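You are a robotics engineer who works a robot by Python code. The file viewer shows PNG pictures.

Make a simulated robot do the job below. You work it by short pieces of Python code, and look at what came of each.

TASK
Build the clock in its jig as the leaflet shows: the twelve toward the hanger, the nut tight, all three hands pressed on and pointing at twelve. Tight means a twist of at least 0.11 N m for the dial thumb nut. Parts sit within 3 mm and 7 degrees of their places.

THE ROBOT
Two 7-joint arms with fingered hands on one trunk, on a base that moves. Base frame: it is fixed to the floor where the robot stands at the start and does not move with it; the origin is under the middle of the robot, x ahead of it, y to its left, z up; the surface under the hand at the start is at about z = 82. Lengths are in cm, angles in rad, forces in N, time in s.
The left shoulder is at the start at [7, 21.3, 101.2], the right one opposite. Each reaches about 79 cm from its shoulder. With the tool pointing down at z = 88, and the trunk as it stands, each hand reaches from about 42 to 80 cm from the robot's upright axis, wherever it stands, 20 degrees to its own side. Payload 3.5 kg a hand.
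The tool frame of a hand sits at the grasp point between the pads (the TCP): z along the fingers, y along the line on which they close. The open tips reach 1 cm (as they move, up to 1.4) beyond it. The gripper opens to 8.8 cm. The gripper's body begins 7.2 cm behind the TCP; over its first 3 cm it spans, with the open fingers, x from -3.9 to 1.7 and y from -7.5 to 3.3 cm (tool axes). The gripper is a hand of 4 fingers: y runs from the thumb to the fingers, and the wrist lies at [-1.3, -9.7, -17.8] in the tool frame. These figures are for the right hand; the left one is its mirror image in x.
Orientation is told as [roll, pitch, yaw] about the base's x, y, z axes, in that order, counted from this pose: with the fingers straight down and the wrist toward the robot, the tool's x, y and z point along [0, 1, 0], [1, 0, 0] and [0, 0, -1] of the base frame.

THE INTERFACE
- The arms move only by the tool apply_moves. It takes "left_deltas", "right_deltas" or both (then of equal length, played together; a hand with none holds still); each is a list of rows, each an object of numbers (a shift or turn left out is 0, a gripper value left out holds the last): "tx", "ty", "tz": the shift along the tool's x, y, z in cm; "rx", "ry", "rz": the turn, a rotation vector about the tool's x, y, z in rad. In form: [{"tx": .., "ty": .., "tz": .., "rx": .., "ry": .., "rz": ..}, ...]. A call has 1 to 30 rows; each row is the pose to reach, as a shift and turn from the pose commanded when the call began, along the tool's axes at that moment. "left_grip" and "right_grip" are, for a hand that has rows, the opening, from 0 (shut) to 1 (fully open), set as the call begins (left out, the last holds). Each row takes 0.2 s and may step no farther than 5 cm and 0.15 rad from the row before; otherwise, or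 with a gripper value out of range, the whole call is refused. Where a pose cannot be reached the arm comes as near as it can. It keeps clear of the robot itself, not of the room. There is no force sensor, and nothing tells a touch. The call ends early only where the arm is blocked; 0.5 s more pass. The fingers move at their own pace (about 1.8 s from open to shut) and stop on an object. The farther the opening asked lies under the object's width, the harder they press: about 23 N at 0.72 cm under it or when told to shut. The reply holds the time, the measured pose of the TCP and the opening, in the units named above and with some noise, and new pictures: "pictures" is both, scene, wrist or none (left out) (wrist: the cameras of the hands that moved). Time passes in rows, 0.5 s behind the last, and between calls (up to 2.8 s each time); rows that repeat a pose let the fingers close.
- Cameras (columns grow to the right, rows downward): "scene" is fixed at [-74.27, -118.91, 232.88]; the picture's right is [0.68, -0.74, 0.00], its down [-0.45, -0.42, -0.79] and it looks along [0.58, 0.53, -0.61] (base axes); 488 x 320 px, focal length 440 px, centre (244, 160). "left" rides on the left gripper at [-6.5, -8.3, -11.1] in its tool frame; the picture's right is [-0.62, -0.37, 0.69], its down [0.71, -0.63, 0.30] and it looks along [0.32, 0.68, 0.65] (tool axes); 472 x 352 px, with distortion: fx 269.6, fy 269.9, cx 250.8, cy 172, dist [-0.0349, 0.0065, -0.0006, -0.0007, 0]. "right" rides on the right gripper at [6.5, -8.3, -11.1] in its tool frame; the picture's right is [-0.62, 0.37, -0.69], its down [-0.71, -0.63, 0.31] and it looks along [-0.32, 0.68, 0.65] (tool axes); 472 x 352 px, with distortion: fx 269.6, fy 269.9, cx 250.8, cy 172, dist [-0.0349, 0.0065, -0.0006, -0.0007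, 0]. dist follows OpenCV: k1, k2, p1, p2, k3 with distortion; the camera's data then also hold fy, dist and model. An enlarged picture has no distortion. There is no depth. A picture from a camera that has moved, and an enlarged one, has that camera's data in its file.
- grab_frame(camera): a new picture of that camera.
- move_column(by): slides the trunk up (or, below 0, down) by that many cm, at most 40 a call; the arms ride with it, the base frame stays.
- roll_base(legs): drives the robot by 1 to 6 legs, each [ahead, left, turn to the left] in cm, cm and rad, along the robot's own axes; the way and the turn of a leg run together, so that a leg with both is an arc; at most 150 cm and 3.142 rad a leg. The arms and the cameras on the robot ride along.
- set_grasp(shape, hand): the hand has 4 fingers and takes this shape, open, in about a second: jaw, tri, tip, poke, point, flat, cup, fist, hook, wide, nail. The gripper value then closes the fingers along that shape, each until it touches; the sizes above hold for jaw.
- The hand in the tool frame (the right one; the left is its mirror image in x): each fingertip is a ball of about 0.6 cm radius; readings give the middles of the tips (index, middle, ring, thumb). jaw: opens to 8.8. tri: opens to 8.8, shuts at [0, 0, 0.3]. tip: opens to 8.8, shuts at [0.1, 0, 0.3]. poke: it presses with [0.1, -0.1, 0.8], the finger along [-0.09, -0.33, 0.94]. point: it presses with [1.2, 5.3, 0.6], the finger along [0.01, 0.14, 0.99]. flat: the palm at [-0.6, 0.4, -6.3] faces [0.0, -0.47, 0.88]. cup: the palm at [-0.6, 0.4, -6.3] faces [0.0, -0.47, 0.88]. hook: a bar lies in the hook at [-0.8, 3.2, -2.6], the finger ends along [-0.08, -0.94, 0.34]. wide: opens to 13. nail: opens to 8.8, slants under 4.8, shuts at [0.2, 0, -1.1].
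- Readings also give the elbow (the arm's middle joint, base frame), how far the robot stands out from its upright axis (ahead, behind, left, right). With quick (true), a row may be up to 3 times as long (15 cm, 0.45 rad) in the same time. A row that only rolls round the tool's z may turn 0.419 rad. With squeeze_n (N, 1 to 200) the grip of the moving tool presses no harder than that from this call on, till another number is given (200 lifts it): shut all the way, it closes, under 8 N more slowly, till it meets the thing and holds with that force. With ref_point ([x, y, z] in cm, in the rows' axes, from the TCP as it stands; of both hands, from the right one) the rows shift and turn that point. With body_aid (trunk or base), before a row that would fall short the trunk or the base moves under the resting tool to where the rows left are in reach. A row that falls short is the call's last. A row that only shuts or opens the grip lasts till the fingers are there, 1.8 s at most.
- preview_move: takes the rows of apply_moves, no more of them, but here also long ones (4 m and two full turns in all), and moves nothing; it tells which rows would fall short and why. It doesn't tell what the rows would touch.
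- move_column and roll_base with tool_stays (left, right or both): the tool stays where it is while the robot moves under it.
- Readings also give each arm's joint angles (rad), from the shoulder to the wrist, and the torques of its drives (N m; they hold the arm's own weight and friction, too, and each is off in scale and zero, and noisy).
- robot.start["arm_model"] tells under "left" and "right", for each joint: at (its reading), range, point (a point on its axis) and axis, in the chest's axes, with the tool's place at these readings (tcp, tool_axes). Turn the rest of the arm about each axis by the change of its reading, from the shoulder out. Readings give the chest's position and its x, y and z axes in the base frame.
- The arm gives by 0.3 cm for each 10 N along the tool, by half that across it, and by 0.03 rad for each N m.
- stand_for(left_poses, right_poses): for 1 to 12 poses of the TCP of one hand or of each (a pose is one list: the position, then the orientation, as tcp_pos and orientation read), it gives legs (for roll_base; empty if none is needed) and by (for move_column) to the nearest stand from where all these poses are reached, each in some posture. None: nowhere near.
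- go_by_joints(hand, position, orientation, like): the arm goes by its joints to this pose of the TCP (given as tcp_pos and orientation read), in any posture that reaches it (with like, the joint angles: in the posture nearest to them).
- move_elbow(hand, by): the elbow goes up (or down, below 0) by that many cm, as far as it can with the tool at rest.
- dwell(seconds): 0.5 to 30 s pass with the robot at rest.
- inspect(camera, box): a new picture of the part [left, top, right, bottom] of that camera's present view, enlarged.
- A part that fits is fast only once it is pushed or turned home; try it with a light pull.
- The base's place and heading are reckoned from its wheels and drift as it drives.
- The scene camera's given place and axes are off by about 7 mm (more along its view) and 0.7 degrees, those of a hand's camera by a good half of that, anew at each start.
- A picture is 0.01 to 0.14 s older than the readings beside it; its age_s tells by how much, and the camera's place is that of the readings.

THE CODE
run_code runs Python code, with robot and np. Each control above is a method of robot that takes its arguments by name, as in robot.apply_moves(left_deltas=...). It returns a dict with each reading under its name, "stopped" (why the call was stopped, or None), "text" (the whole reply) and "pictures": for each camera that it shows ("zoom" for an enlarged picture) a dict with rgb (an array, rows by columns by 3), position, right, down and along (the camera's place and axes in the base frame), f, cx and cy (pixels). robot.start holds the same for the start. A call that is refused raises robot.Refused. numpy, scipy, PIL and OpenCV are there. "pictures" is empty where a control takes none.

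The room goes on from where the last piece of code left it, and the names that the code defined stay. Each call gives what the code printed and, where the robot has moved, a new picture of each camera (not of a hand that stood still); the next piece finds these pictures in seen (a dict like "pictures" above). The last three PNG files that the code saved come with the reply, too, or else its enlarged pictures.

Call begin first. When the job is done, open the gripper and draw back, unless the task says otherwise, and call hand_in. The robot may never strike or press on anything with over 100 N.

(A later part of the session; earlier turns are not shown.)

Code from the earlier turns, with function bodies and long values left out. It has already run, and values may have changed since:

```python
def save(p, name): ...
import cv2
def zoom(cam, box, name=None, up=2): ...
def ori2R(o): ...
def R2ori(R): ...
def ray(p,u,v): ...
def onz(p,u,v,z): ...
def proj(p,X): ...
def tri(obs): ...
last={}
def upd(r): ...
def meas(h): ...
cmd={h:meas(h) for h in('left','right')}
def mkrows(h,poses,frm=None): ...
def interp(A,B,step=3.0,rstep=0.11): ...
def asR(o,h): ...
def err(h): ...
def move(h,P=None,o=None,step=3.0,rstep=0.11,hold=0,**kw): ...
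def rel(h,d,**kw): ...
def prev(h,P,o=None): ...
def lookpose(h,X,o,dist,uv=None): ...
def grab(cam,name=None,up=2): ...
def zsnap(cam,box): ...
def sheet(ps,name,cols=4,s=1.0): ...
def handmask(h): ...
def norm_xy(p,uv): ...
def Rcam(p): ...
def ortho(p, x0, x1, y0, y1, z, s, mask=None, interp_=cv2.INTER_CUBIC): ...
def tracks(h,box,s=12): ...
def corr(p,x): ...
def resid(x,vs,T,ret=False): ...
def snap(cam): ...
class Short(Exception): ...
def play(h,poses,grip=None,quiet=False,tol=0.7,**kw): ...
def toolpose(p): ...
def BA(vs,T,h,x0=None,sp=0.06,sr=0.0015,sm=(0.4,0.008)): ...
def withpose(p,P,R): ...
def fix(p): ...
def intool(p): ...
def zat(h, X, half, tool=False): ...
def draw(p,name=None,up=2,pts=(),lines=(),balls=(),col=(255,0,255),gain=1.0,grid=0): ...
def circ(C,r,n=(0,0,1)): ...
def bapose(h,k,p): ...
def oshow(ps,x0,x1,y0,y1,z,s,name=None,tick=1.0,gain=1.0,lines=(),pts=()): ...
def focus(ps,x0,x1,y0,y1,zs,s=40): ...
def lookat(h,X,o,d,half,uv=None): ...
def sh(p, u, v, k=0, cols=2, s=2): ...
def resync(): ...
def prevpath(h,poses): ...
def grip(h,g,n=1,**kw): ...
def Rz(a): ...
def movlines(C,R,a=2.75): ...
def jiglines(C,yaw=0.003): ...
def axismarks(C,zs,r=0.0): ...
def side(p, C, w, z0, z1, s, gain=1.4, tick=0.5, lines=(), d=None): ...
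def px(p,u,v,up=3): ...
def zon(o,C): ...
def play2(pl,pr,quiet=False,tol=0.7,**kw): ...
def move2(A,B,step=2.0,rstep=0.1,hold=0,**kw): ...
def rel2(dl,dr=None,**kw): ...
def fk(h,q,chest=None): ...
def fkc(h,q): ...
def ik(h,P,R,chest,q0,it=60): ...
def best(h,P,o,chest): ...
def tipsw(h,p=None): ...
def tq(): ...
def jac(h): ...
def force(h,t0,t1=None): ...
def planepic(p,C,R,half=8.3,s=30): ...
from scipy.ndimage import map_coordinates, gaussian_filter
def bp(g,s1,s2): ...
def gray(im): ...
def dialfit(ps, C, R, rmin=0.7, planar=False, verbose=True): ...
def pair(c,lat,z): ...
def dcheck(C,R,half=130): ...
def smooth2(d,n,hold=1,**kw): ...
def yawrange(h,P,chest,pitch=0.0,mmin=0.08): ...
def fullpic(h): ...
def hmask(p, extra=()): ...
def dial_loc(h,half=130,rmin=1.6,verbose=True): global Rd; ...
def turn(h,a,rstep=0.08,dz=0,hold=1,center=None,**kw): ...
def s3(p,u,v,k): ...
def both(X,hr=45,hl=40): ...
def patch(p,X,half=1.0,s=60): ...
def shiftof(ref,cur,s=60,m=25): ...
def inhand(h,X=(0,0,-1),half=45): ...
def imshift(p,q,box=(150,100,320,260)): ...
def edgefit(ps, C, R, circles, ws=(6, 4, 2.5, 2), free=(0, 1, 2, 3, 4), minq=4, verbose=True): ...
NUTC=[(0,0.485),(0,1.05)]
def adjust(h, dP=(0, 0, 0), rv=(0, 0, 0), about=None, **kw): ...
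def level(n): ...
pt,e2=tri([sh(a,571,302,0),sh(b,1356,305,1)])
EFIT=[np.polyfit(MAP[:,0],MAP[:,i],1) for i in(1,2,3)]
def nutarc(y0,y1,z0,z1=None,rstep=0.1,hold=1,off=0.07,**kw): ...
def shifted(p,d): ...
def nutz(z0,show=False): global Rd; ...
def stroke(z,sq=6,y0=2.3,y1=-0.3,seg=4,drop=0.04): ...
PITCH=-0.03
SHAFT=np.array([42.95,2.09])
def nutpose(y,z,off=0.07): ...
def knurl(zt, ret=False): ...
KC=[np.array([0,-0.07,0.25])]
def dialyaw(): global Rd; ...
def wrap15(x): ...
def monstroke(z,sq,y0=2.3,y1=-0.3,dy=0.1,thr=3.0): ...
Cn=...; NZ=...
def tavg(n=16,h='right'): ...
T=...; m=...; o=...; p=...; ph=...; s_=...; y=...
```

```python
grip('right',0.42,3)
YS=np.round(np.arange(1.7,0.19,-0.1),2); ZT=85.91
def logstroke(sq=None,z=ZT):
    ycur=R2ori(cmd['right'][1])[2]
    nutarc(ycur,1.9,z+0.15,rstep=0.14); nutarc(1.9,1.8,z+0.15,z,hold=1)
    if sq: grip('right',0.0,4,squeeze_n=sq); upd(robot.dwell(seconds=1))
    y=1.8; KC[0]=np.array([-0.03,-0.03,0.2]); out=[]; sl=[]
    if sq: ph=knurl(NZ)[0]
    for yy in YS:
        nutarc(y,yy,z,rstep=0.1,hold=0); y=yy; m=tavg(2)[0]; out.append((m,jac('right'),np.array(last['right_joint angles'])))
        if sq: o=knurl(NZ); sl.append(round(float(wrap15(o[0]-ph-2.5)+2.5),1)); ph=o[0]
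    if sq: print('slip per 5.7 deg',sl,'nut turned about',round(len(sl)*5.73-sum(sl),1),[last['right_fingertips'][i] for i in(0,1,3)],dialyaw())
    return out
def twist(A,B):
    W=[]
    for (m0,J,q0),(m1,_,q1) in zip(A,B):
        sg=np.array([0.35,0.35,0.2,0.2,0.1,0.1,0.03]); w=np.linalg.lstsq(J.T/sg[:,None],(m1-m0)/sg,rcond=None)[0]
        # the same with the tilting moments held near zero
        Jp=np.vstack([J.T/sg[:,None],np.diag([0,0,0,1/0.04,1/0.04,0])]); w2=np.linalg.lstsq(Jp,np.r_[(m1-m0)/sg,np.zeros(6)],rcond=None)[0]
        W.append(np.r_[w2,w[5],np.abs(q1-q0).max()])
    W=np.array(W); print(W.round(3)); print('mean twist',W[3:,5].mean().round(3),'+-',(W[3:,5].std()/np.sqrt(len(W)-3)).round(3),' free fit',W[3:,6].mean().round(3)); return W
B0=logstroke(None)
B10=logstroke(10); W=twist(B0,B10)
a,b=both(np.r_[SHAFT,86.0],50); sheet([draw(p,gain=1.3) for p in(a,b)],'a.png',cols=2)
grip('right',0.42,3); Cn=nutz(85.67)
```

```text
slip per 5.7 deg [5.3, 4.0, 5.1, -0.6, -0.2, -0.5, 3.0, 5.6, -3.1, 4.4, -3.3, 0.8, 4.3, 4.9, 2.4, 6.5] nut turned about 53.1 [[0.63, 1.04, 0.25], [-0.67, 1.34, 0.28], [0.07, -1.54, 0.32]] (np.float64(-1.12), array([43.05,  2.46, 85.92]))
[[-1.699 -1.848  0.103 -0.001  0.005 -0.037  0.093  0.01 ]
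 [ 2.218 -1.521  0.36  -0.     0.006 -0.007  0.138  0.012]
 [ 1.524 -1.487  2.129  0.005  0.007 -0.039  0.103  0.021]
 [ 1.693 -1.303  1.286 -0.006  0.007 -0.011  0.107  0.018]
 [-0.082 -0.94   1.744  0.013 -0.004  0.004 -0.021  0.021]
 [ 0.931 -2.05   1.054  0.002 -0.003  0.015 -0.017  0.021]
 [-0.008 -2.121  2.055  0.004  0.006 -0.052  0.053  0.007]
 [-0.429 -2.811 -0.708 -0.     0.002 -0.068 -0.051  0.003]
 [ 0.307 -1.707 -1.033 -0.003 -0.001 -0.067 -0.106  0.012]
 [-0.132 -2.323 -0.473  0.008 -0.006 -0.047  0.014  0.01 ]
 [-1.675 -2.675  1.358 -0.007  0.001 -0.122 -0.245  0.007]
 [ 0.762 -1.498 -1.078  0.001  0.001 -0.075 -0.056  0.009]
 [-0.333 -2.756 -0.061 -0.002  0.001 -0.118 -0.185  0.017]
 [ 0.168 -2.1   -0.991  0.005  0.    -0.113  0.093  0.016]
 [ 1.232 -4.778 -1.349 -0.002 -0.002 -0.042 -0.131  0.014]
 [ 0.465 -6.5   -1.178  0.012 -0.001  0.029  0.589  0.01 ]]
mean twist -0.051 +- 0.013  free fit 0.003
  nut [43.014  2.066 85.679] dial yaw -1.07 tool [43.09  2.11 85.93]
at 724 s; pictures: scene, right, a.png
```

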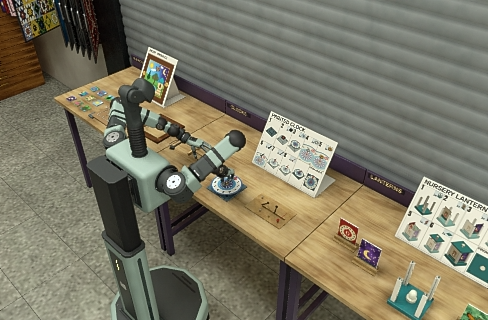

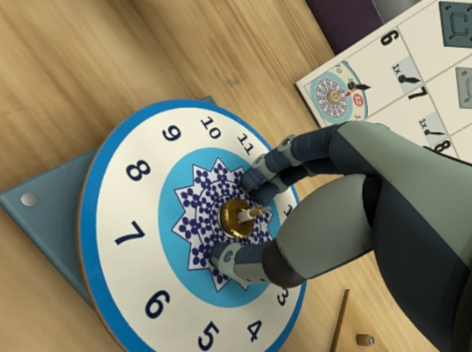

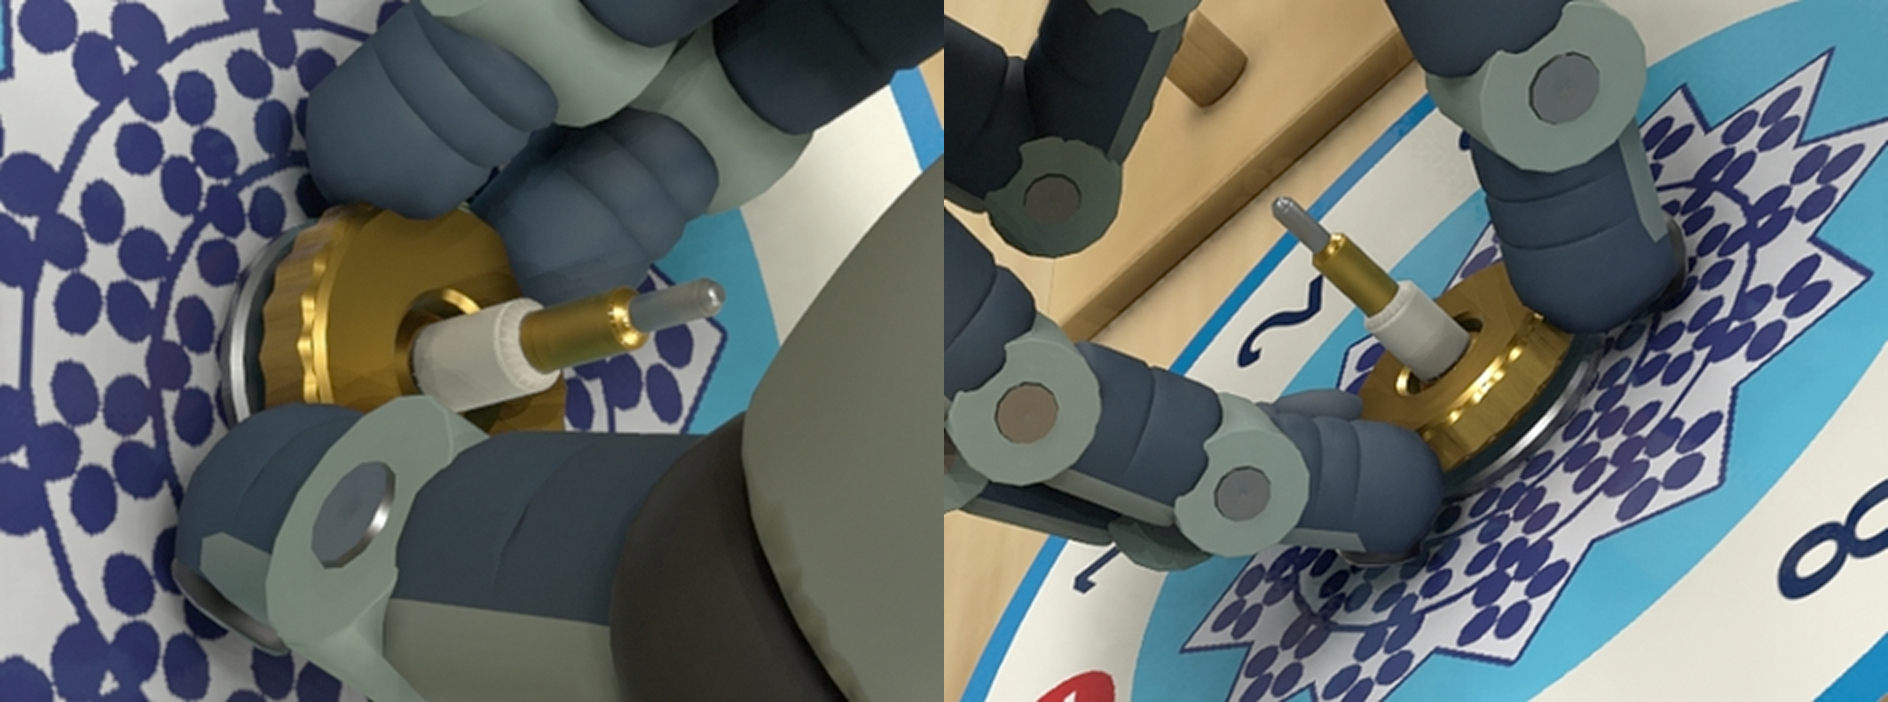

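```python
SHAFT=np.array([42.97,2.08])
def logpart(i0,i1,sq=None,z=ZT,n=3):
    ycur=R2ori(cmd['right'][1])[2]; ys=YS[i0:i1]; y=ys[0]+0.1
    nutarc(ycur,y+0.1,z+0.15,rstep=0.14); nutarc(y+0.1,y,z+0.15,z,hold=1)
    KC[0]=np.array([-0.03,-0.03,0.22]); out=[]; sl=[]; ims=[]
    if sq:
        ph0=knurl(NZ)[0]; grip('right',0.0,4,squeeze_n=sq); upd(robot.dwell(seconds=1)); o,C,p=knurl(NZ,True); ph=o[0]; sl.append(round(float(wrap15(ph-ph0)),1)); ims.append(draw(p,up=1,gain=1.3))
        print('grip',last['right_opening'],[last['right_fingertips'][i] for i in(0,1,3)],C.round(2))
    for yy in ys:
        nutarc(y,yy,z,rstep=0.1,hold=0); y=yy; m=tavg(n)[0]; out.append((m,jac('right'),np.array(last['right_joint angles'])))
        if sq: o,C,p=knurl(NZ,True); sl.append(round(float(wrap15(o[0]-ph-2.5)+2.5),1)); ph=o[0]; ims.append(draw(p,up=1,gain=1.3))
    if sq:
        print(C.round(2),[last['right_fingertips'][i] for i in(0,1,3)],dialyaw())
        grip('right',0.42,3); KC[0]=np.array([-0.03,-0.03,0.22]); o,C,p=knurl(NZ,True); sl.append(round(float(wrap15(o[0]-ph)),1)); ims.append(draw(p,up=1,gain=1.3))
        print('slip',sl,'nut turned about',round(len(ys)*5.73-sum(sl),1)); sheet(ims,'a.png',cols=4)
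    return out
def twist(A,B,skip=1):
    W=[]
    for (m0,J,q0),(m1,_,q1) in zip(A,B):
        sg=np.array([0.35,0.35,0.2,0.2,0.1,0.1,0.03])
        Jp=np.vstack([J.T/sg[:,None],np.diag([0,0,0,1/0.04,1/0.04,0])]); w2=np.linalg.lstsq(Jp,np.r_[(m1-m0)/sg,np.zeros(6)],rcond=None)[0]
        W.append(np.r_[w2[[0,1,2,5]],(m1-m0)[6]])
    W=np.array(W); print(W.round(3)); print('mean twist',W[skip:,3].mean().round(3),'+-',(W[skip:,3].std()/np.sqrt(len(W)-skip)).round(3)); return W
A1=logpart(6,12,None)
B15=logpart(6,12,15); W=twist(A1,B15)
```

```text
grip 1.33 [[0.75, 1.32, 0.35], [-0.85, 1.23, 0.4], [-0.04, -1.53, 0.32]] [-0.03 -0.03  0.24]
[-0.08 -0.1   0.23] [[0.69, 1.24, 0.27], [-0.69, 1.27, 0.4], [-0.22, -1.52, 0.36]] (np.float64(-2.56), array([43.03,  2.19, 85.93]))
slip [0.6, 5.2, 3.7, -2.4, 0.5, 3.2, 3.9, 0.8] nut turned about 18.9
[[ 0.045 -0.361 -1.154 -0.036  0.01 ]
 [ 0.904  0.126 -1.441 -0.092  0.047]
 [-0.719  1.126 -1.492 -0.124  0.127]
 [-0.929  1.466  0.775 -0.12   0.15 ]
 [ 1.376  0.029 -1.172 -0.115  0.067]
 [ 0.115 -0.008 -0.704 -0.163  0.123]]
mean twist -0.123 +- 0.01
at 761 s; pictures: scene, right, a.png
```

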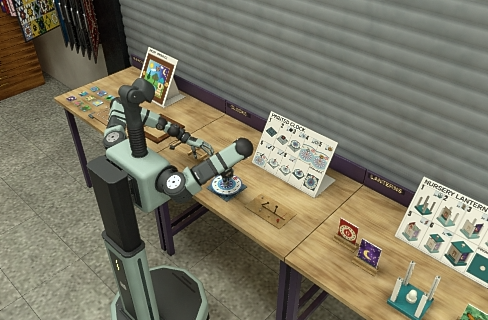

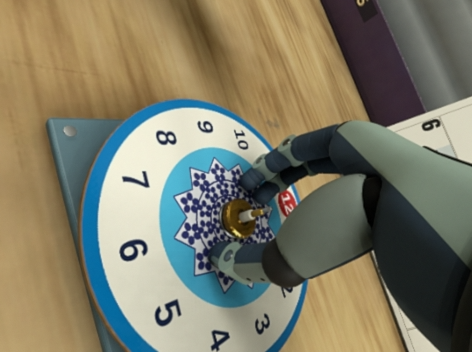

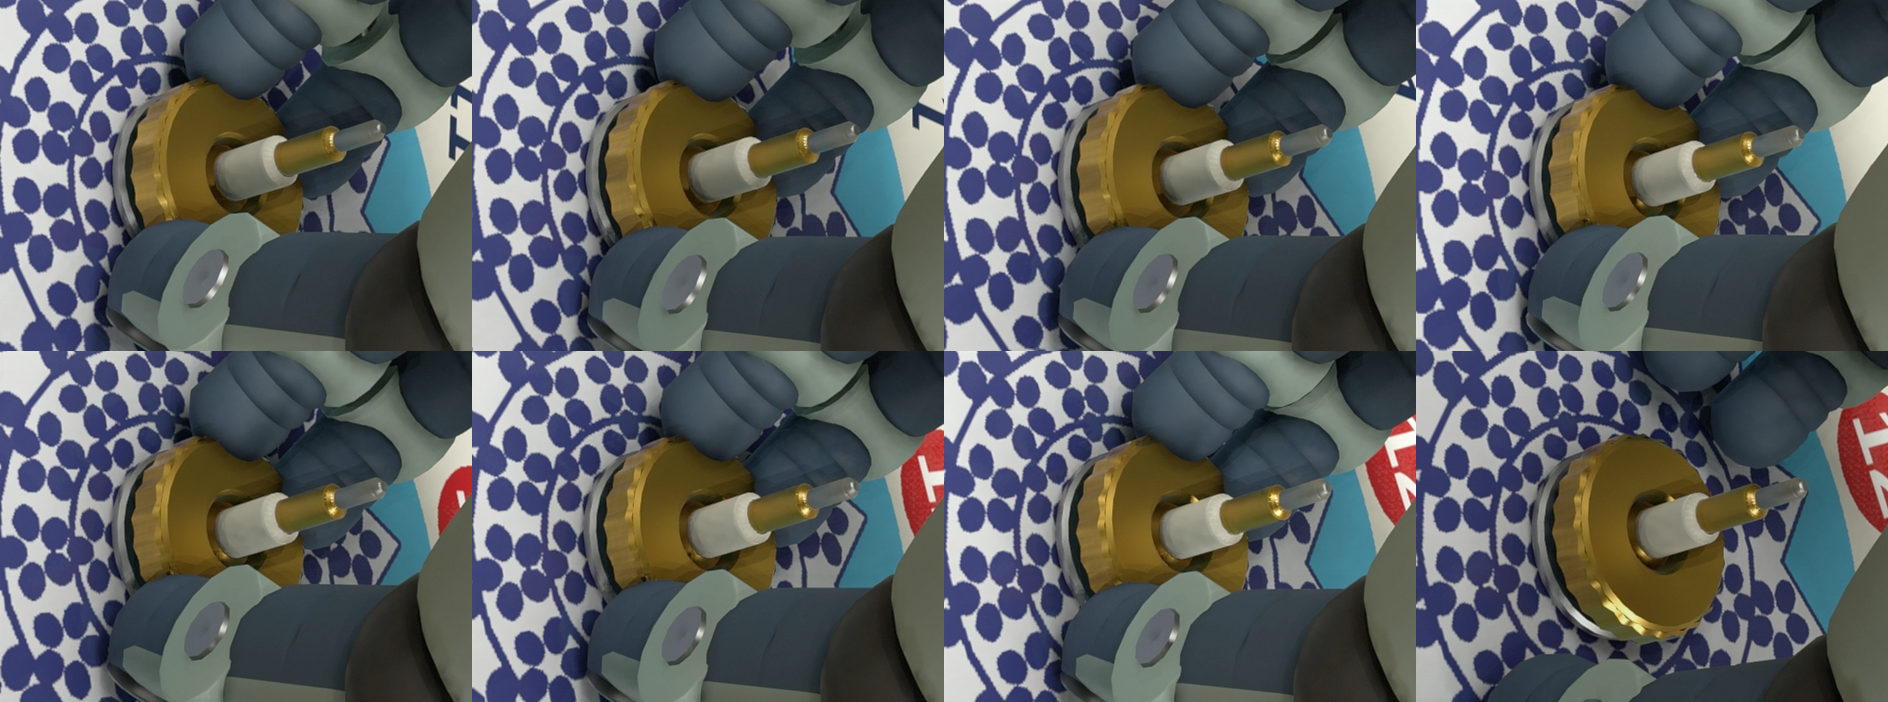

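```python
print(dialyaw())
B18=logpart(6,12,18); W=twist(A1,B18); print(dialyaw())
```

```text
(np.float64(-2.54), array([43.01,  2.2 , 85.88]))
grip 1.6 [[0.87, 1.21, 0.31], [-0.76, 1.07, 0.31], [-0.03, -1.63, 0.22]] [-0.02 -0.15  0.26]
[ 0.14 -0.12  0.21] [[0.79, 1.21, 0.39], [-0.84, 1.02, 0.4], [-0.11, -1.55, 0.19]] (np.float64(-2.2), array([43.17,  2.02, 85.91]))
slip [0.2, 5.4, 5.9, -1.8, -2.3, 4.6, 4.8, 0.3] nut turned about 17.3
[[-1.594  0.269 -0.591 -0.098  0.11 ]
 [-4.026  0.847  0.529 -0.136  0.203]
 [-4.935  1.679  0.52  -0.137  0.23 ]
 [-4.159  1.957  0.635 -0.134  0.217]
 [-3.273  1.509  0.594 -0.111  0.17 ]
 [-3.631  1.083  1.101 -0.112  0.16 ]]
mean twist -0.126 +- 0.005
(np.float64(-2.2), array([43.06,  2.17, 85.94]))
at 781 s; pictures: scene, a.png
```

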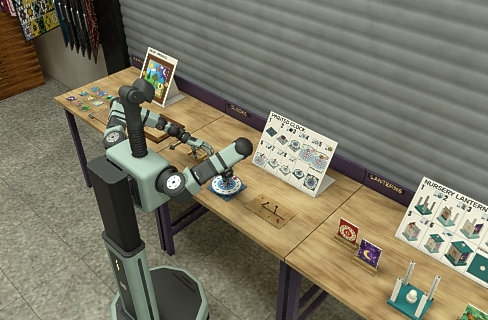

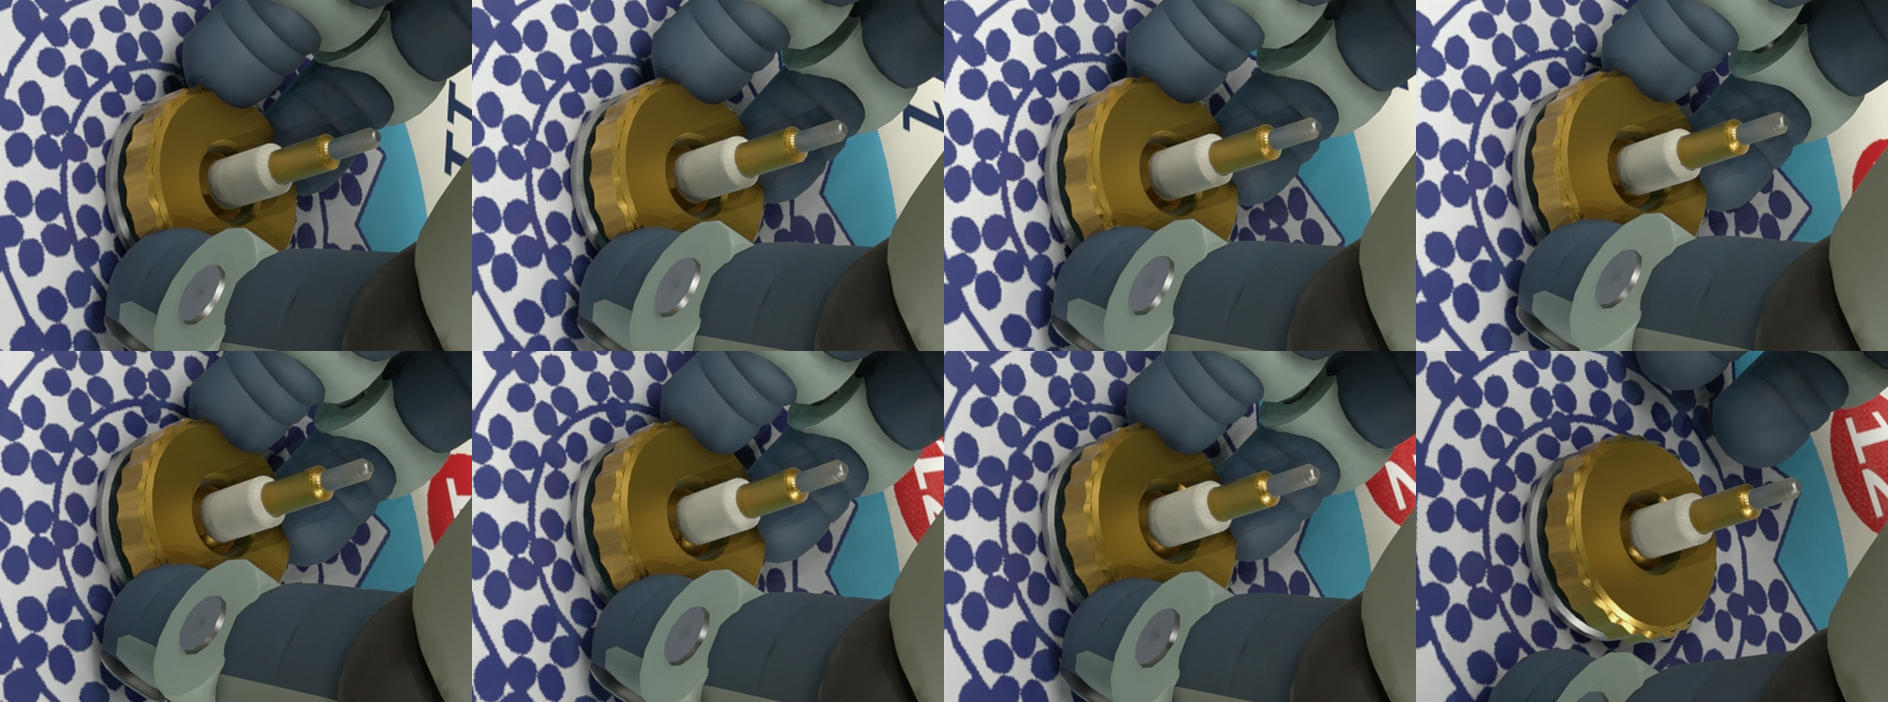

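```python
ycur=R2ori(cmd['right'][1])[2]; nutarc(ycur,1.2,ZT+0.15,rstep=0.14); y=1.2; KC[0]=np.array([-0.03,-0.03,0.35]); o=knurl(NZ); prev_=o
for k in range(7):
    nutarc(y,y-0.1,ZT+0.15,hold=0); y-=0.1; o,C,p=knurl(NZ,True); print(round(y,2),[float(x) for x in o],round(float(wrap15(o[0]-prev_[0]-2.5)+2.5),1),C.round(2)); prev_=o
def unwrap_ring(p,C,Rl,zs,r_,t):
    out=[]
    for z in zs:
        uv=proj(p,C+np.stack([r_*np.cos(t),r_*np.sin(t),z+0*t],1)@Rl.T); out.append(cv2.remap(np.asarray(p['rgb']).astype(np.uint8),uv[None,:,0].astype(np.float32),uv[None,:,1].astype(np.float32),cv2.INTER_CUBIC)[0])
    return np.array(out)
Rl=cmd['right'][1].T@Rz(R2ori(cmd['right'][1])[2])
im=unwrap_ring(p,C,Rl,np.arange(0.15,-0.85,-0.004),1.12,np.radians(np.arange(60,220,0.2)))
sheet([draw(p,gain=1.3),im],'a.png',cols=2)
```

```text
1.1 [6.08, 11.1, -4.61, 8.6] 5.3 [ 0.07 -0.11  0.42]
1.0 [-3.06, 10.2, 0.01, 1.0] 5.9 [ 0.01 -0.09  0.34]
0.9 [2.66, 9.9, 0.95, 1.8] 5.7 [ 0.02 -0.1   0.41]
0.8 [-6.55, 9.6, 5.37, 3.0] 5.8 [-0.05 -0.13  0.38]
0.7 [-0.82, 9.8, -3.31, 3.1] 5.7 [-0.1  -0.13  0.4 ]
0.6 [5.11, 9.1, 2.2, 5.0] 5.9 [-0.02 -0.17  0.4 ]
0.5 [-4.0, 9.0, -7.06, 8.2] 5.9 [-0.1  -0.07  0.48]
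at 787 s; pictures: scene, right, a.png
```

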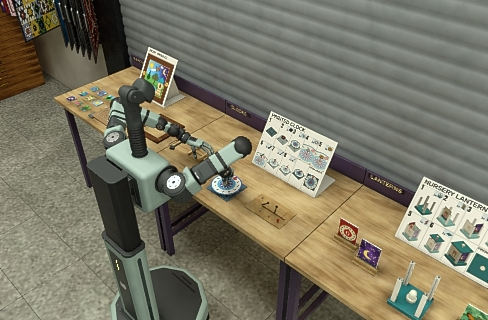

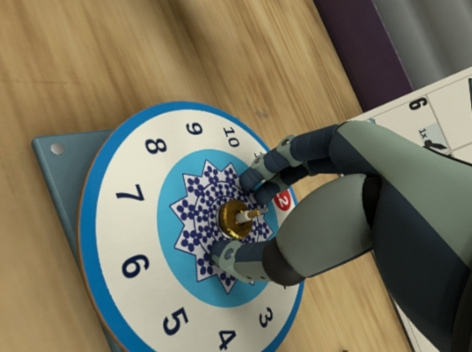

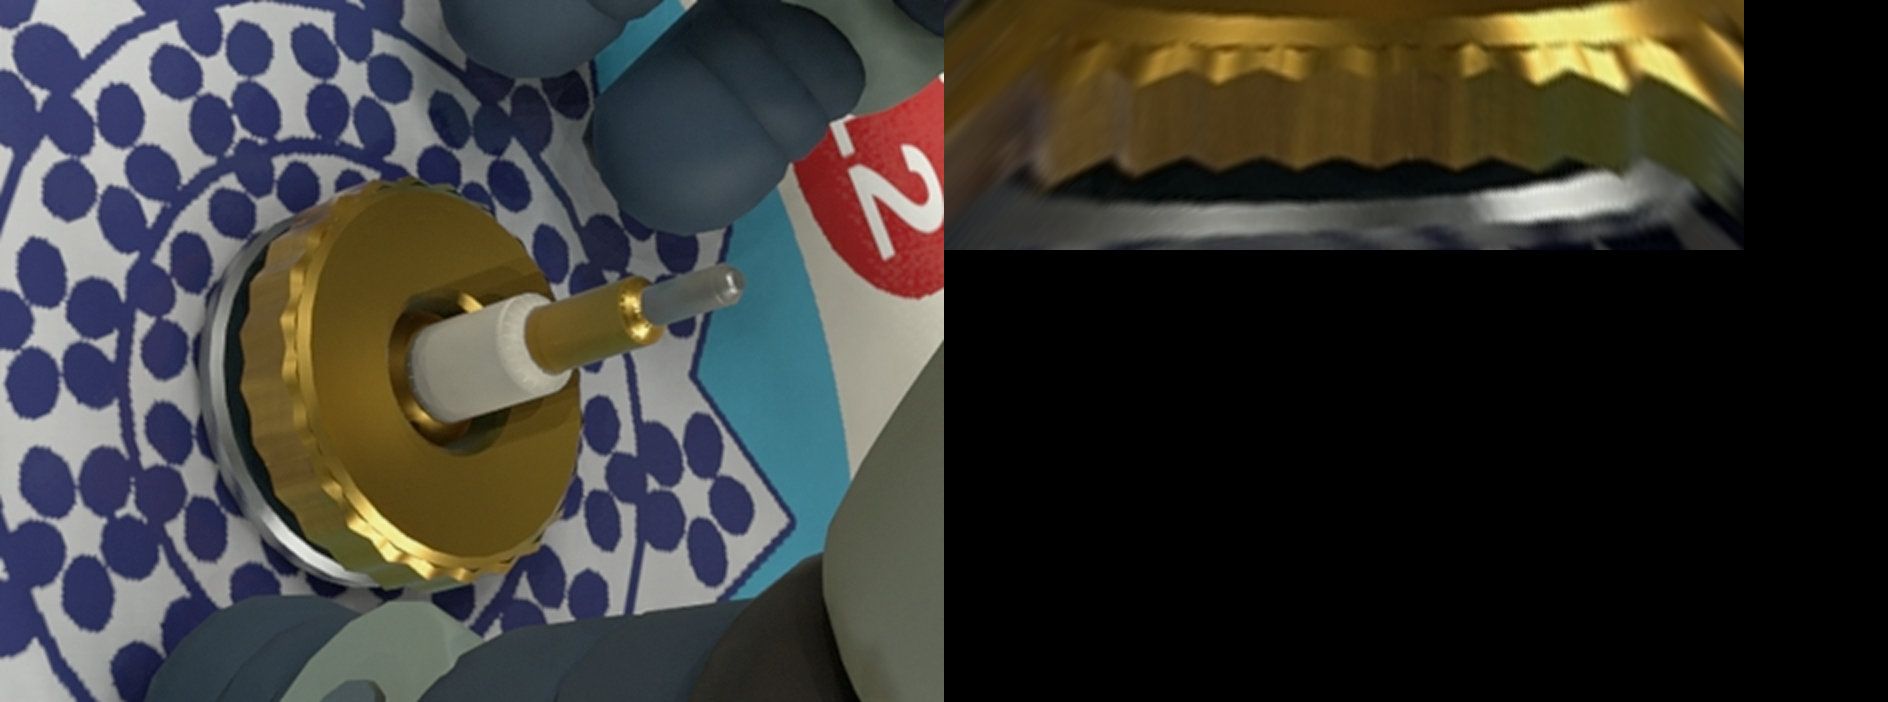

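```python
def knurl(zt=None,ret=False,win=(92,152)):
    p=inhand('right',(0,-0.07,0.2),45); Rt=cmd['right'][1].T
    C,_=edgefit([p],KC[0],Rt,NUTC,ws=(8,5,3,2),free=(0,1,2),verbose=False); KC[0]=C
    Rl=cmd['right'][1].T@Rz(R2ori(cmd['right'][1])[2]); t=np.radians(np.arange(*win,0.5)); G=gaussian_filter(gray(p['rgb']),0.7); s=0
    for z in(-0.49,-0.51,-0.53):
        uv=proj(p,C+np.stack([1.12*np.cos(t),1.12*np.sin(t),z+0*t],1)@Rl.T); s=s+map_coordinates(G,[uv[:,1],uv[:,0]],order=1)
    s=s-gaussian_filter(s,15); c=(s*np.hanning(len(t))*np.exp(24j*t)).sum(); out=[float(round(np.degrees(np.angle(c))/24,2)),float(round(abs(c)/len(t),1))]
    return (out,C,p) if ret else out
def absphase(o): return round((o[0]+np.degrees(R2ori(cmd['right'][1])[2]))%15,1)
def tighten(sq,z,i0=6,i1=11,press=0.0,base=None):
    ycur=R2ori(cmd['right'][1])[2]; ys=YS[i0:i1]; y=ys[0]+0.1
    nutarc(ycur,y+0.1,ZT+0.15,rstep=0.14); nutarc(y+0.1,y,ZT+0.15,z,hold=1)
    KC[0]=np.array([0,-0.08,0.22]); o=knurl(); ph=[absphase(o)]; d0=dialyaw(); out=[]; ims=[]
    grip('right',0.0,4,squeeze_n=sq); upd(robot.dwell(seconds=1))
    if press: nutarc(y,y,z-press)
    o,C,p=knurl(None,True); ph.append((absphase(o),o[1])); ims.append(draw(p,up=1,gain=1.3)); print('grip',[last['right_fingertips'][i] for i in(0,1,3)],C.round(2))
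    for yy in ys:
        nutarc(y,yy,z-press,rstep=0.1,hold=0); y=yy; m=tavg(3)[0]; out.append((m,jac('right'),None))
        o,C,p=knurl(None,True); ph.append((absphase(o),o[1])); ims.append(draw(p,up=1,gain=1.3))
    print('end ',[last['right_fingertips'][i] for i in(0,1,3)],C.round(2))
    if press: nutarc(y,y,z)
    grip('right',0.42,3); nutarc(y,y,ZT+0.1); KC[0]=np.array([0,-0.08,0.33]); o,C,p=knurl(None,True); ph.append(absphase(o)); ims.append(draw(p,up=1,gain=1.3))
    print('nut phase',ph,'dial',d0,dialyaw()); sheet(ims,'a.png',cols=4)
    return twist((base or A1)[i0-6:],out)
W=tighten(22,85.85)
```

```text
grip [[0.83, 1.02, 0.45], [-0.99, 1.23, 0.35], [-0.06, -1.58, 0.19]] [-0.32  0.04  0.53]
end  [[0.96, 1.08, 0.46], [-0.74, 1.04, 0.21], [0.17, -1.63, 0.18]] [-0.72  0.39  1.06]
nut phase [np.float64(8.8), (np.float64(8.6), 2.8), (np.float64(10.6), 2.5), (np.float64(4.9), 2.0), (np.float64(1.0), 2.0), (np.float64(13.8), 1.7), (np.float64(8.1), 2.3), np.float64(14.5)] dial (np.float64(-2.16), array([43.01,  2.26, 85.89])) (np.float64(-1.89), array([43.04,  2.28, 85.97]))
[[ 2.717 -2.067 -1.675  0.027 -0.133]
 [ 2.495 -2.1   -0.957 -0.105 -0.023]
 [ 4.587 -1.574 -2.635 -0.111 -0.047]
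 [ 4.459 -2.03  -1.676 -0.177  0.007]
 [ 0.588 -1.862  0.459 -0.092  0.017]]
mean twist -0.121 +- 0.017
at 806 s; pictures: scene, right, a.png
```

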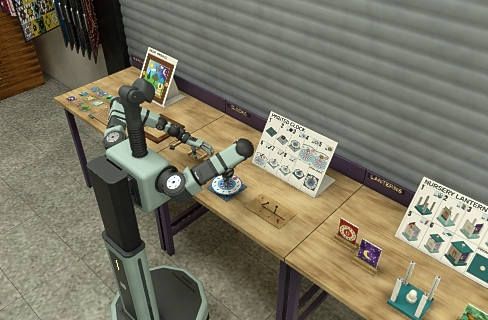

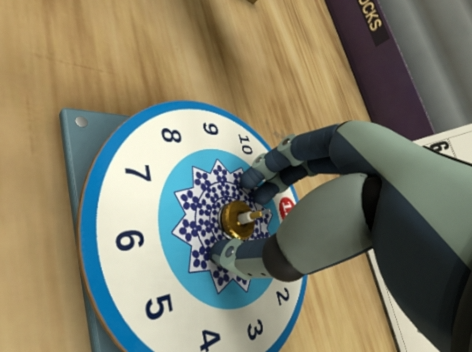

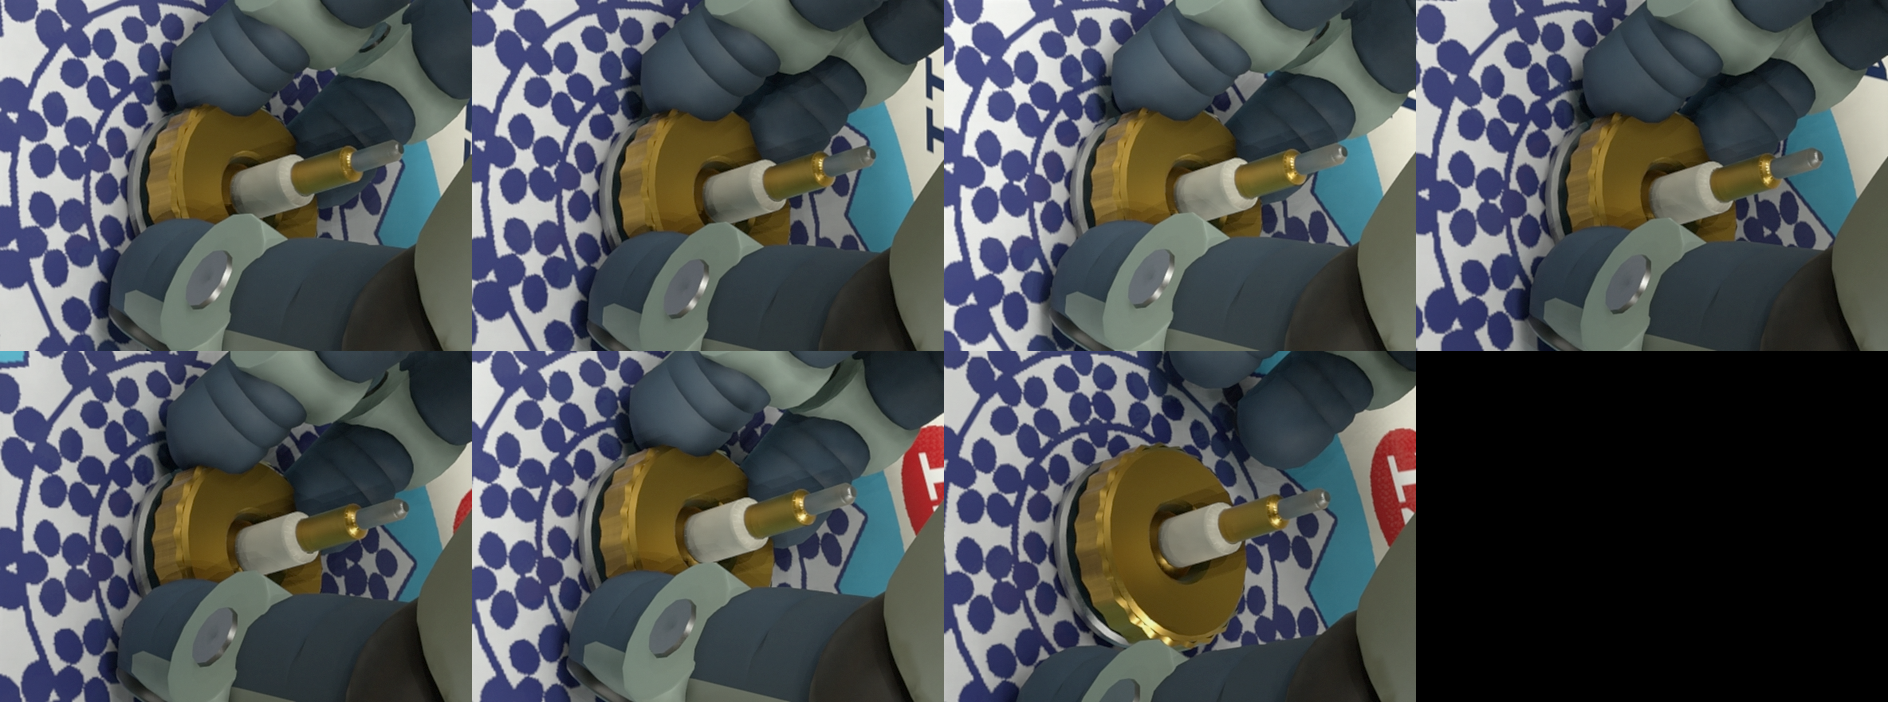

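```python
import inspect as _i
print(YS, ZT, NZ)
W=tighten(22,85.85)
```

```text
[1.7 1.6 1.5 1.4 1.3 1.2 1.1 1.  0.9 0.8 0.7 0.6 0.5 0.4 0.3 0.2] 85.91 85.6807804149309
grip [[0.64, 1.17, 0.32], [-0.94, 1.09, 0.27], [-0.12, -1.5, 0.21]] [-0.52  0.56  1.12]
end  [[0.49, 1.28, 0.35], [-0.89, 0.78, 0.22], [-0.3, -1.36, 0.13]] [ 0.37 -0.39 -0.06]
nut phase [np.float64(6.1), (np.float64(2.5), 1.1), (np.float64(8.3), 1.3), (np.float64(10.8), 5.3), (np.float64(1.9), 0.8), (np.float64(6.4), 0.7), (np.float64(8.1), 5.1), np.float64(10.2)] dial (np.float64(-2.23), array([43.09,  2.27, 85.9 ])) (np.float64(-2.53), array([43.04,  2.26, 86.02]))
[[ 3.009  1.217 -1.949 -0.051 -0.013]
 [ 3.058  1.465 -0.036 -0.105  0.06 ]
 [-1.309  1.808  0.736 -0.149  0.187]
 [-6.347  6.468  0.715 -0.006  0.27 ]
 [-5.764  5.304  1.365 -0.017  0.24 ]]
mean twist -0.069 +- 0.03
at 826 s; pictures: scene, a.png
```

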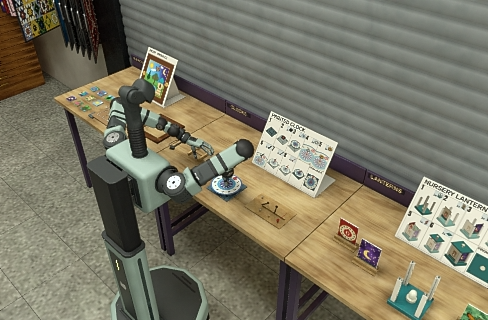

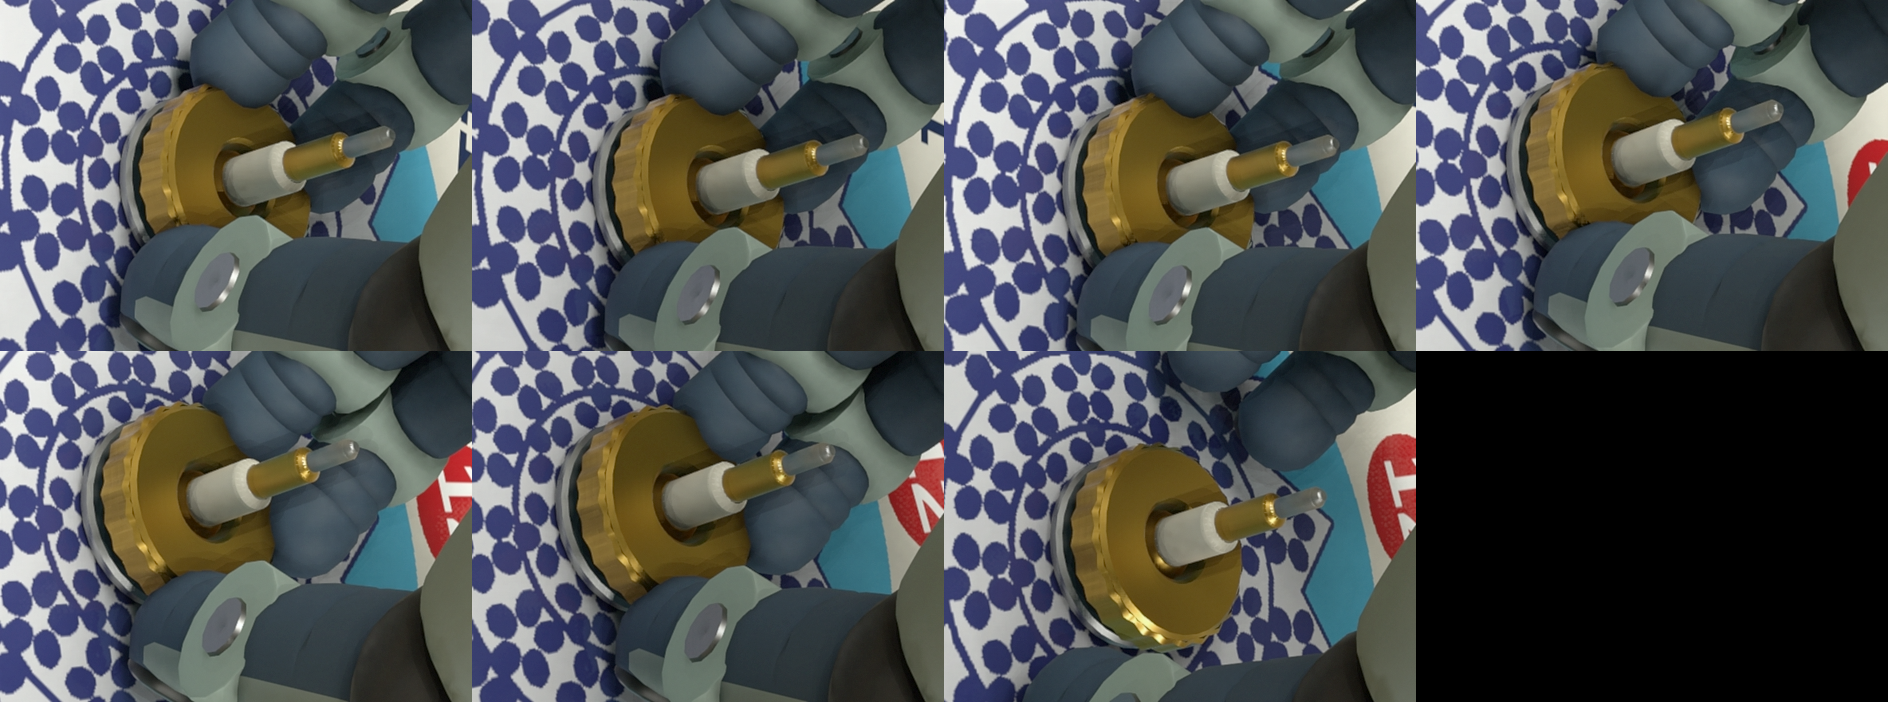

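```python
print(EFIT, NUTC, PITCH)
pr,pl=both(np.r_[SHAFT,85.8],40,16)
sheet([draw(pr,up=2,gain=1.2),draw(pl,up=2,gain=1.2)],'a.png',cols=2)
```

```text
[array([-0.065,  0.1  ]), array([ 0.  , -0.17]), array([ 0.  , -0.08])] [(0, 0.485), (0, 1.05)] -0.03
at 826 s; pictures: a.png
```

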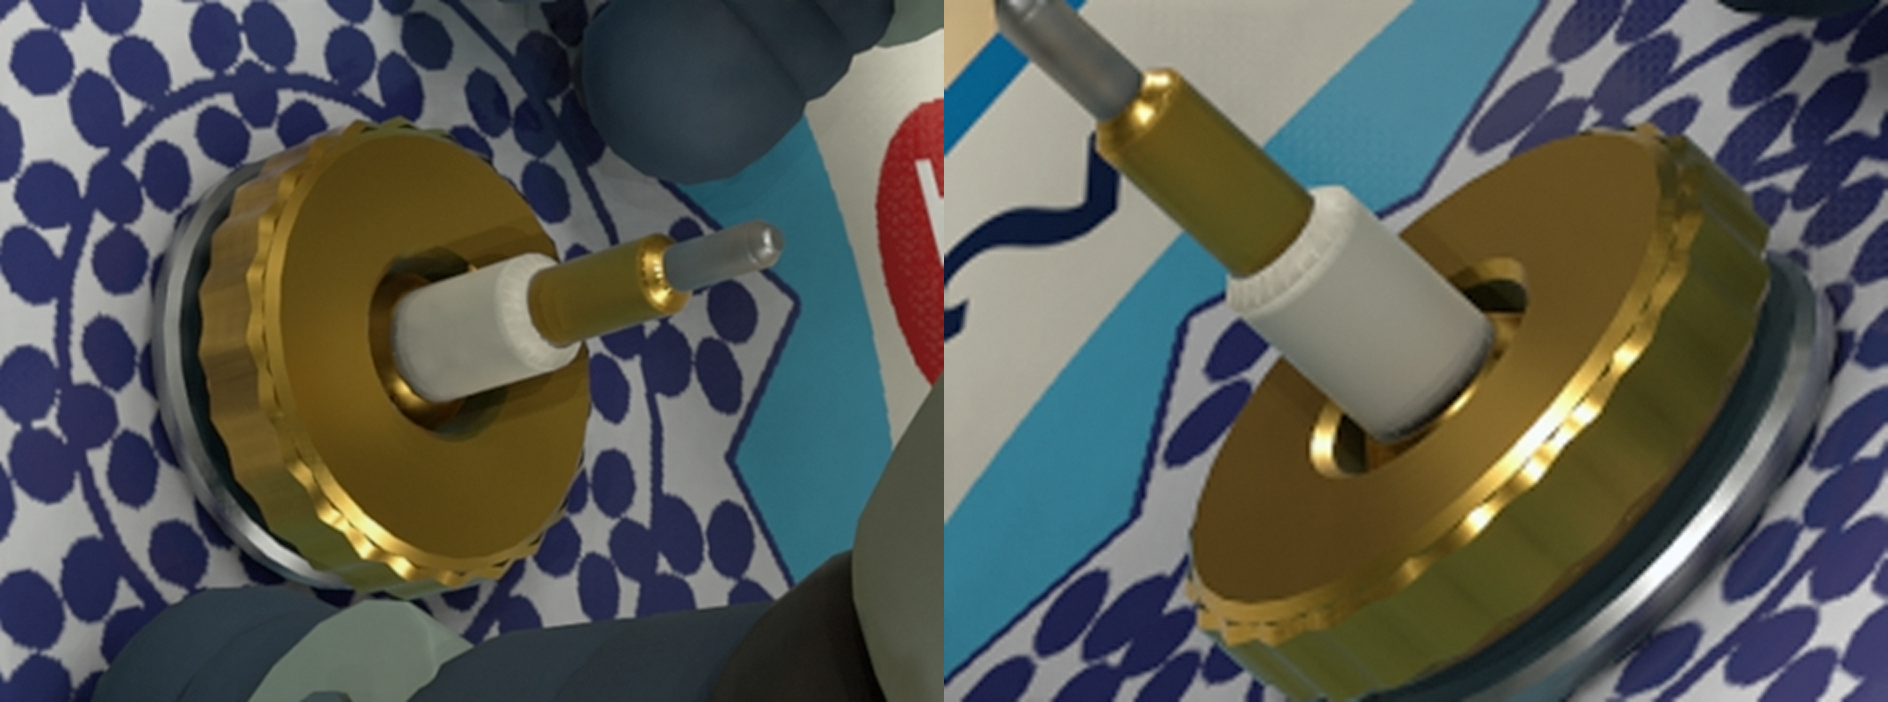

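```python
print('nut in tool',KC[0].round(3))
Cl,_=edgefit([pl],np.r_[SHAFT,85.67],np.eye(3),NUTC,ws=(10,6,4,3),free=(0,1))
Cr,_=edgefit([pr],np.r_[SHAFT,85.67],np.eye(3),NUTC,ws=(10,6,4,3),free=(0,1))
Cb,_=edgefit([pl,pr],np.r_[SHAFT,85.67],np.eye(3),NUTC,ws=(10,6,4,3),free=(0,1,2))
print(pl['position'],meas('right')[0],pr['tool'].keys() if isinstance(pr['tool'],dict) else pr['tool'])
def unroll(p,C,a0=40,a1=180,zs=np.arange(0.02,-0.5,-0.01),r=1.11):
    t=np.radians(np.arange(a0,a1,0.25)); A=np.asarray(p['rgb']).astype(float); rows=[]
    for z in zs:
        uv=proj(p,C+np.stack([r*np.cos(t),r*np.sin(t),z+0*t],1)); rows.append(np.stack([map_coordinates(A[...,c],[uv[:,1],uv[:,0]],order=1,mode='nearest') for c in range(3)],-1))
    return np.array(rows)
U=unroll(pl,Cl); sheet([draw(pl,up=2,lines=[circ(Cl,1.05,60),circ(Cl,0.485,40)]),cv2.resize(U.astype(np.uint8),None,fx=1.6,fy=3)],'a.png',cols=2)
```

```text
nut in tool [-0.498  0.61   1.182]
fit [43.008  2.049 85.67 ] normal [0. 0. 1.] tilt deg 0.0 inliers 0.61 104
fit [42.897  2.115 85.67 ] normal [0. 0. 1.] tilt deg 0.0 inliers 0.66 122
fit [42.991  2.091 85.691] normal [0. 0. 1.] tilt deg 0.0 inliers 0.5 161
[33.315 28.623 98.37 ] [42.98  2.34 85.96] (array([42.93 ,  2.299, 86.002]), array([[-0.641,  0.767,  0.027],
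       [ 0.767,  0.641,  0.019],
       [-0.003,  0.033, -0.999]]))
Traceback (most recent call last):
  File "code102", line 11, in <module>
    U=unroll(pl,Cl); sheet([draw(pl,up=2,lines=[circ(Cl,1.05,60),circ(Cl,0.485,40)]),cv2.resize(U.astype(np.uint8),None,fx=1.6,fy=3)],'a.png',cols=2)
                                                ~~~~^^^^^^^^^^^^
  File "code14", line 34, in circ
    n=np.array(n,float); n/=np.linalg.norm(n); a1=np.cross(n,[0.1,1,0.05]); a1/=np.linalg.norm(a1); a2=np.cross(n,a1); t=np.linspace(0,2*np.pi,60)[:,None]
                                                  ~~~~~~~~^^^^^^^^^^^^^^^^
ValueError: At least one array has zero dimension
at 826 s; pictures: none, as the robot has not moved
```

```python
CN=np.array([43.008,2.049,85.67])
def lnut(): return zat('left',np.r_[SHAFT,85.6],16)
def strip(p):
    C,_=edgefit([p],CN,np.eye(3),NUTC,ws=(10,6,4,3),free=(0,1),verbose=False)
    return unroll(p,C,zs=np.arange(0.02,-0.28,-0.01)),C
U,C=strip(pl); U2,C2=strip(lnut()); print(C,C2)
sheet([cv2.resize(u.astype(np.uint8),None,fx=3,fy=4) for u in (U,U2)],'a.png',cols=1)
```

```text
[43.008  2.049 85.67 ] [43.006  2.04  85.67 ]
at 826 s; pictures: a.png
```

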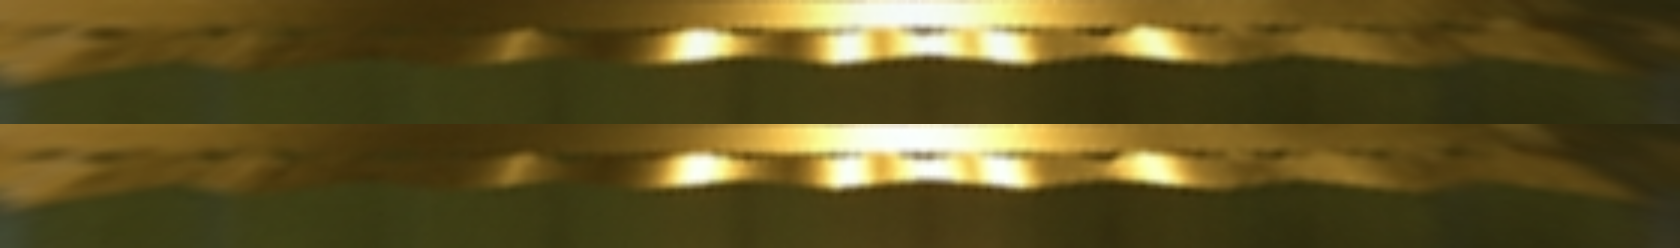

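```python
YS2=np.arange(0.75,0.29,-0.05)
def stroke(sq,z,ys=YS2,base=None,name='a.png',n=3):
    ycur=R2ori(cmd['right'][1])[2]; y=ys[0]+0.05
    nutarc(ycur,y+0.1,ZT+0.15,rstep=0.14); nutarc(y+0.1,y,ZT+0.15,z,hold=1)
    out=[]; S=[]; Cs=[]; tips=[]
    if sq:
        u,c=strip(lnut()); S.append(u); Cs.append(c)
        grip('right',0.0,4,squeeze_n=sq); upd(robot.dwell(seconds=1)); u,c=strip(lnut()); S.append(u); Cs.append(c); tips.append([last['right_fingertips'][i] for i in(0,1,3)])
    for yy in ys:
        nutarc(y,yy,z,rstep=0.1,hold=0); y=yy; m=tavg(n)[0]; out.append((m,jac('right'),None))
        if sq: u,c=strip(lnut()); S.append(u); Cs.append(c); tips.append([last['right_fingertips'][i] for i in(0,1,3)])
    if sq:
        pe=zat('right',np.r_[SHAFT,85.6],50); pe2=zat('left',np.r_[SHAFT,85.6],30)
        grip('right',0.42,3); nutarc(y,y,ZT+0.1); u,c=strip(lnut()); S.append(u); Cs.append(c)
        sheet([cv2.resize(u.astype(np.uint8),None,fx=2,fy=2) for u in S],name,cols=1); sheet([draw(pe,up=2,gain=1.3),draw(pe2,up=2,gain=1.3)],'b.png',cols=2)
        print(np.array(Cs)[:,:2].round(2).T); print(np.array(tips).reshape(len(tips),-1)); print('dial',dialyaw())
        if base is not None: twist(base,out)
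    return out
A2=stroke(0,85.9)
B2=stroke(22,85.85,base=A2)
```

```text
PROBLEM None (array([0.517, 0.386, 0.318]), array([ 0.008, -0.01 , -0.005])) [43.48, 2.67, 86.25] [0.002, -0.043, 0.495]
Traceback (most recent call last):
  File "code104", line 20, in <module>
    B2=stroke(22,85.85,base=A2)
  File "code104", line 10, in stroke
    nutarc(y,yy,z,rstep=0.1,hold=0); y=yy; m=tavg(n)[0]; out.append((m,jac('right'),None))
    ~~~~~~^^^^^^^^^^^^^^^^^^^^^^^^^
  File "code87", line 7, in nutarc
    return play('right',[nutpose(y0+(y1-y0)*k/n,z0+(z1-z0)*k/n,off) for k in list(range(1,n+1))+[n]*hold],quiet=True,**kw)
  File "code13", line 15, in play
    print('PROBLEM',r['stopped'],e,last[h+'_tcp_pos'],last[h+'_orientation']); cmd[h]=meas(h); raise Short()
                                                                                               ^^^^^^^^^^^^^
Short
at 865 s; pictures: scene, right, 1290_zoom.png, 1295_zoom.png, 1300_zoom.png
```

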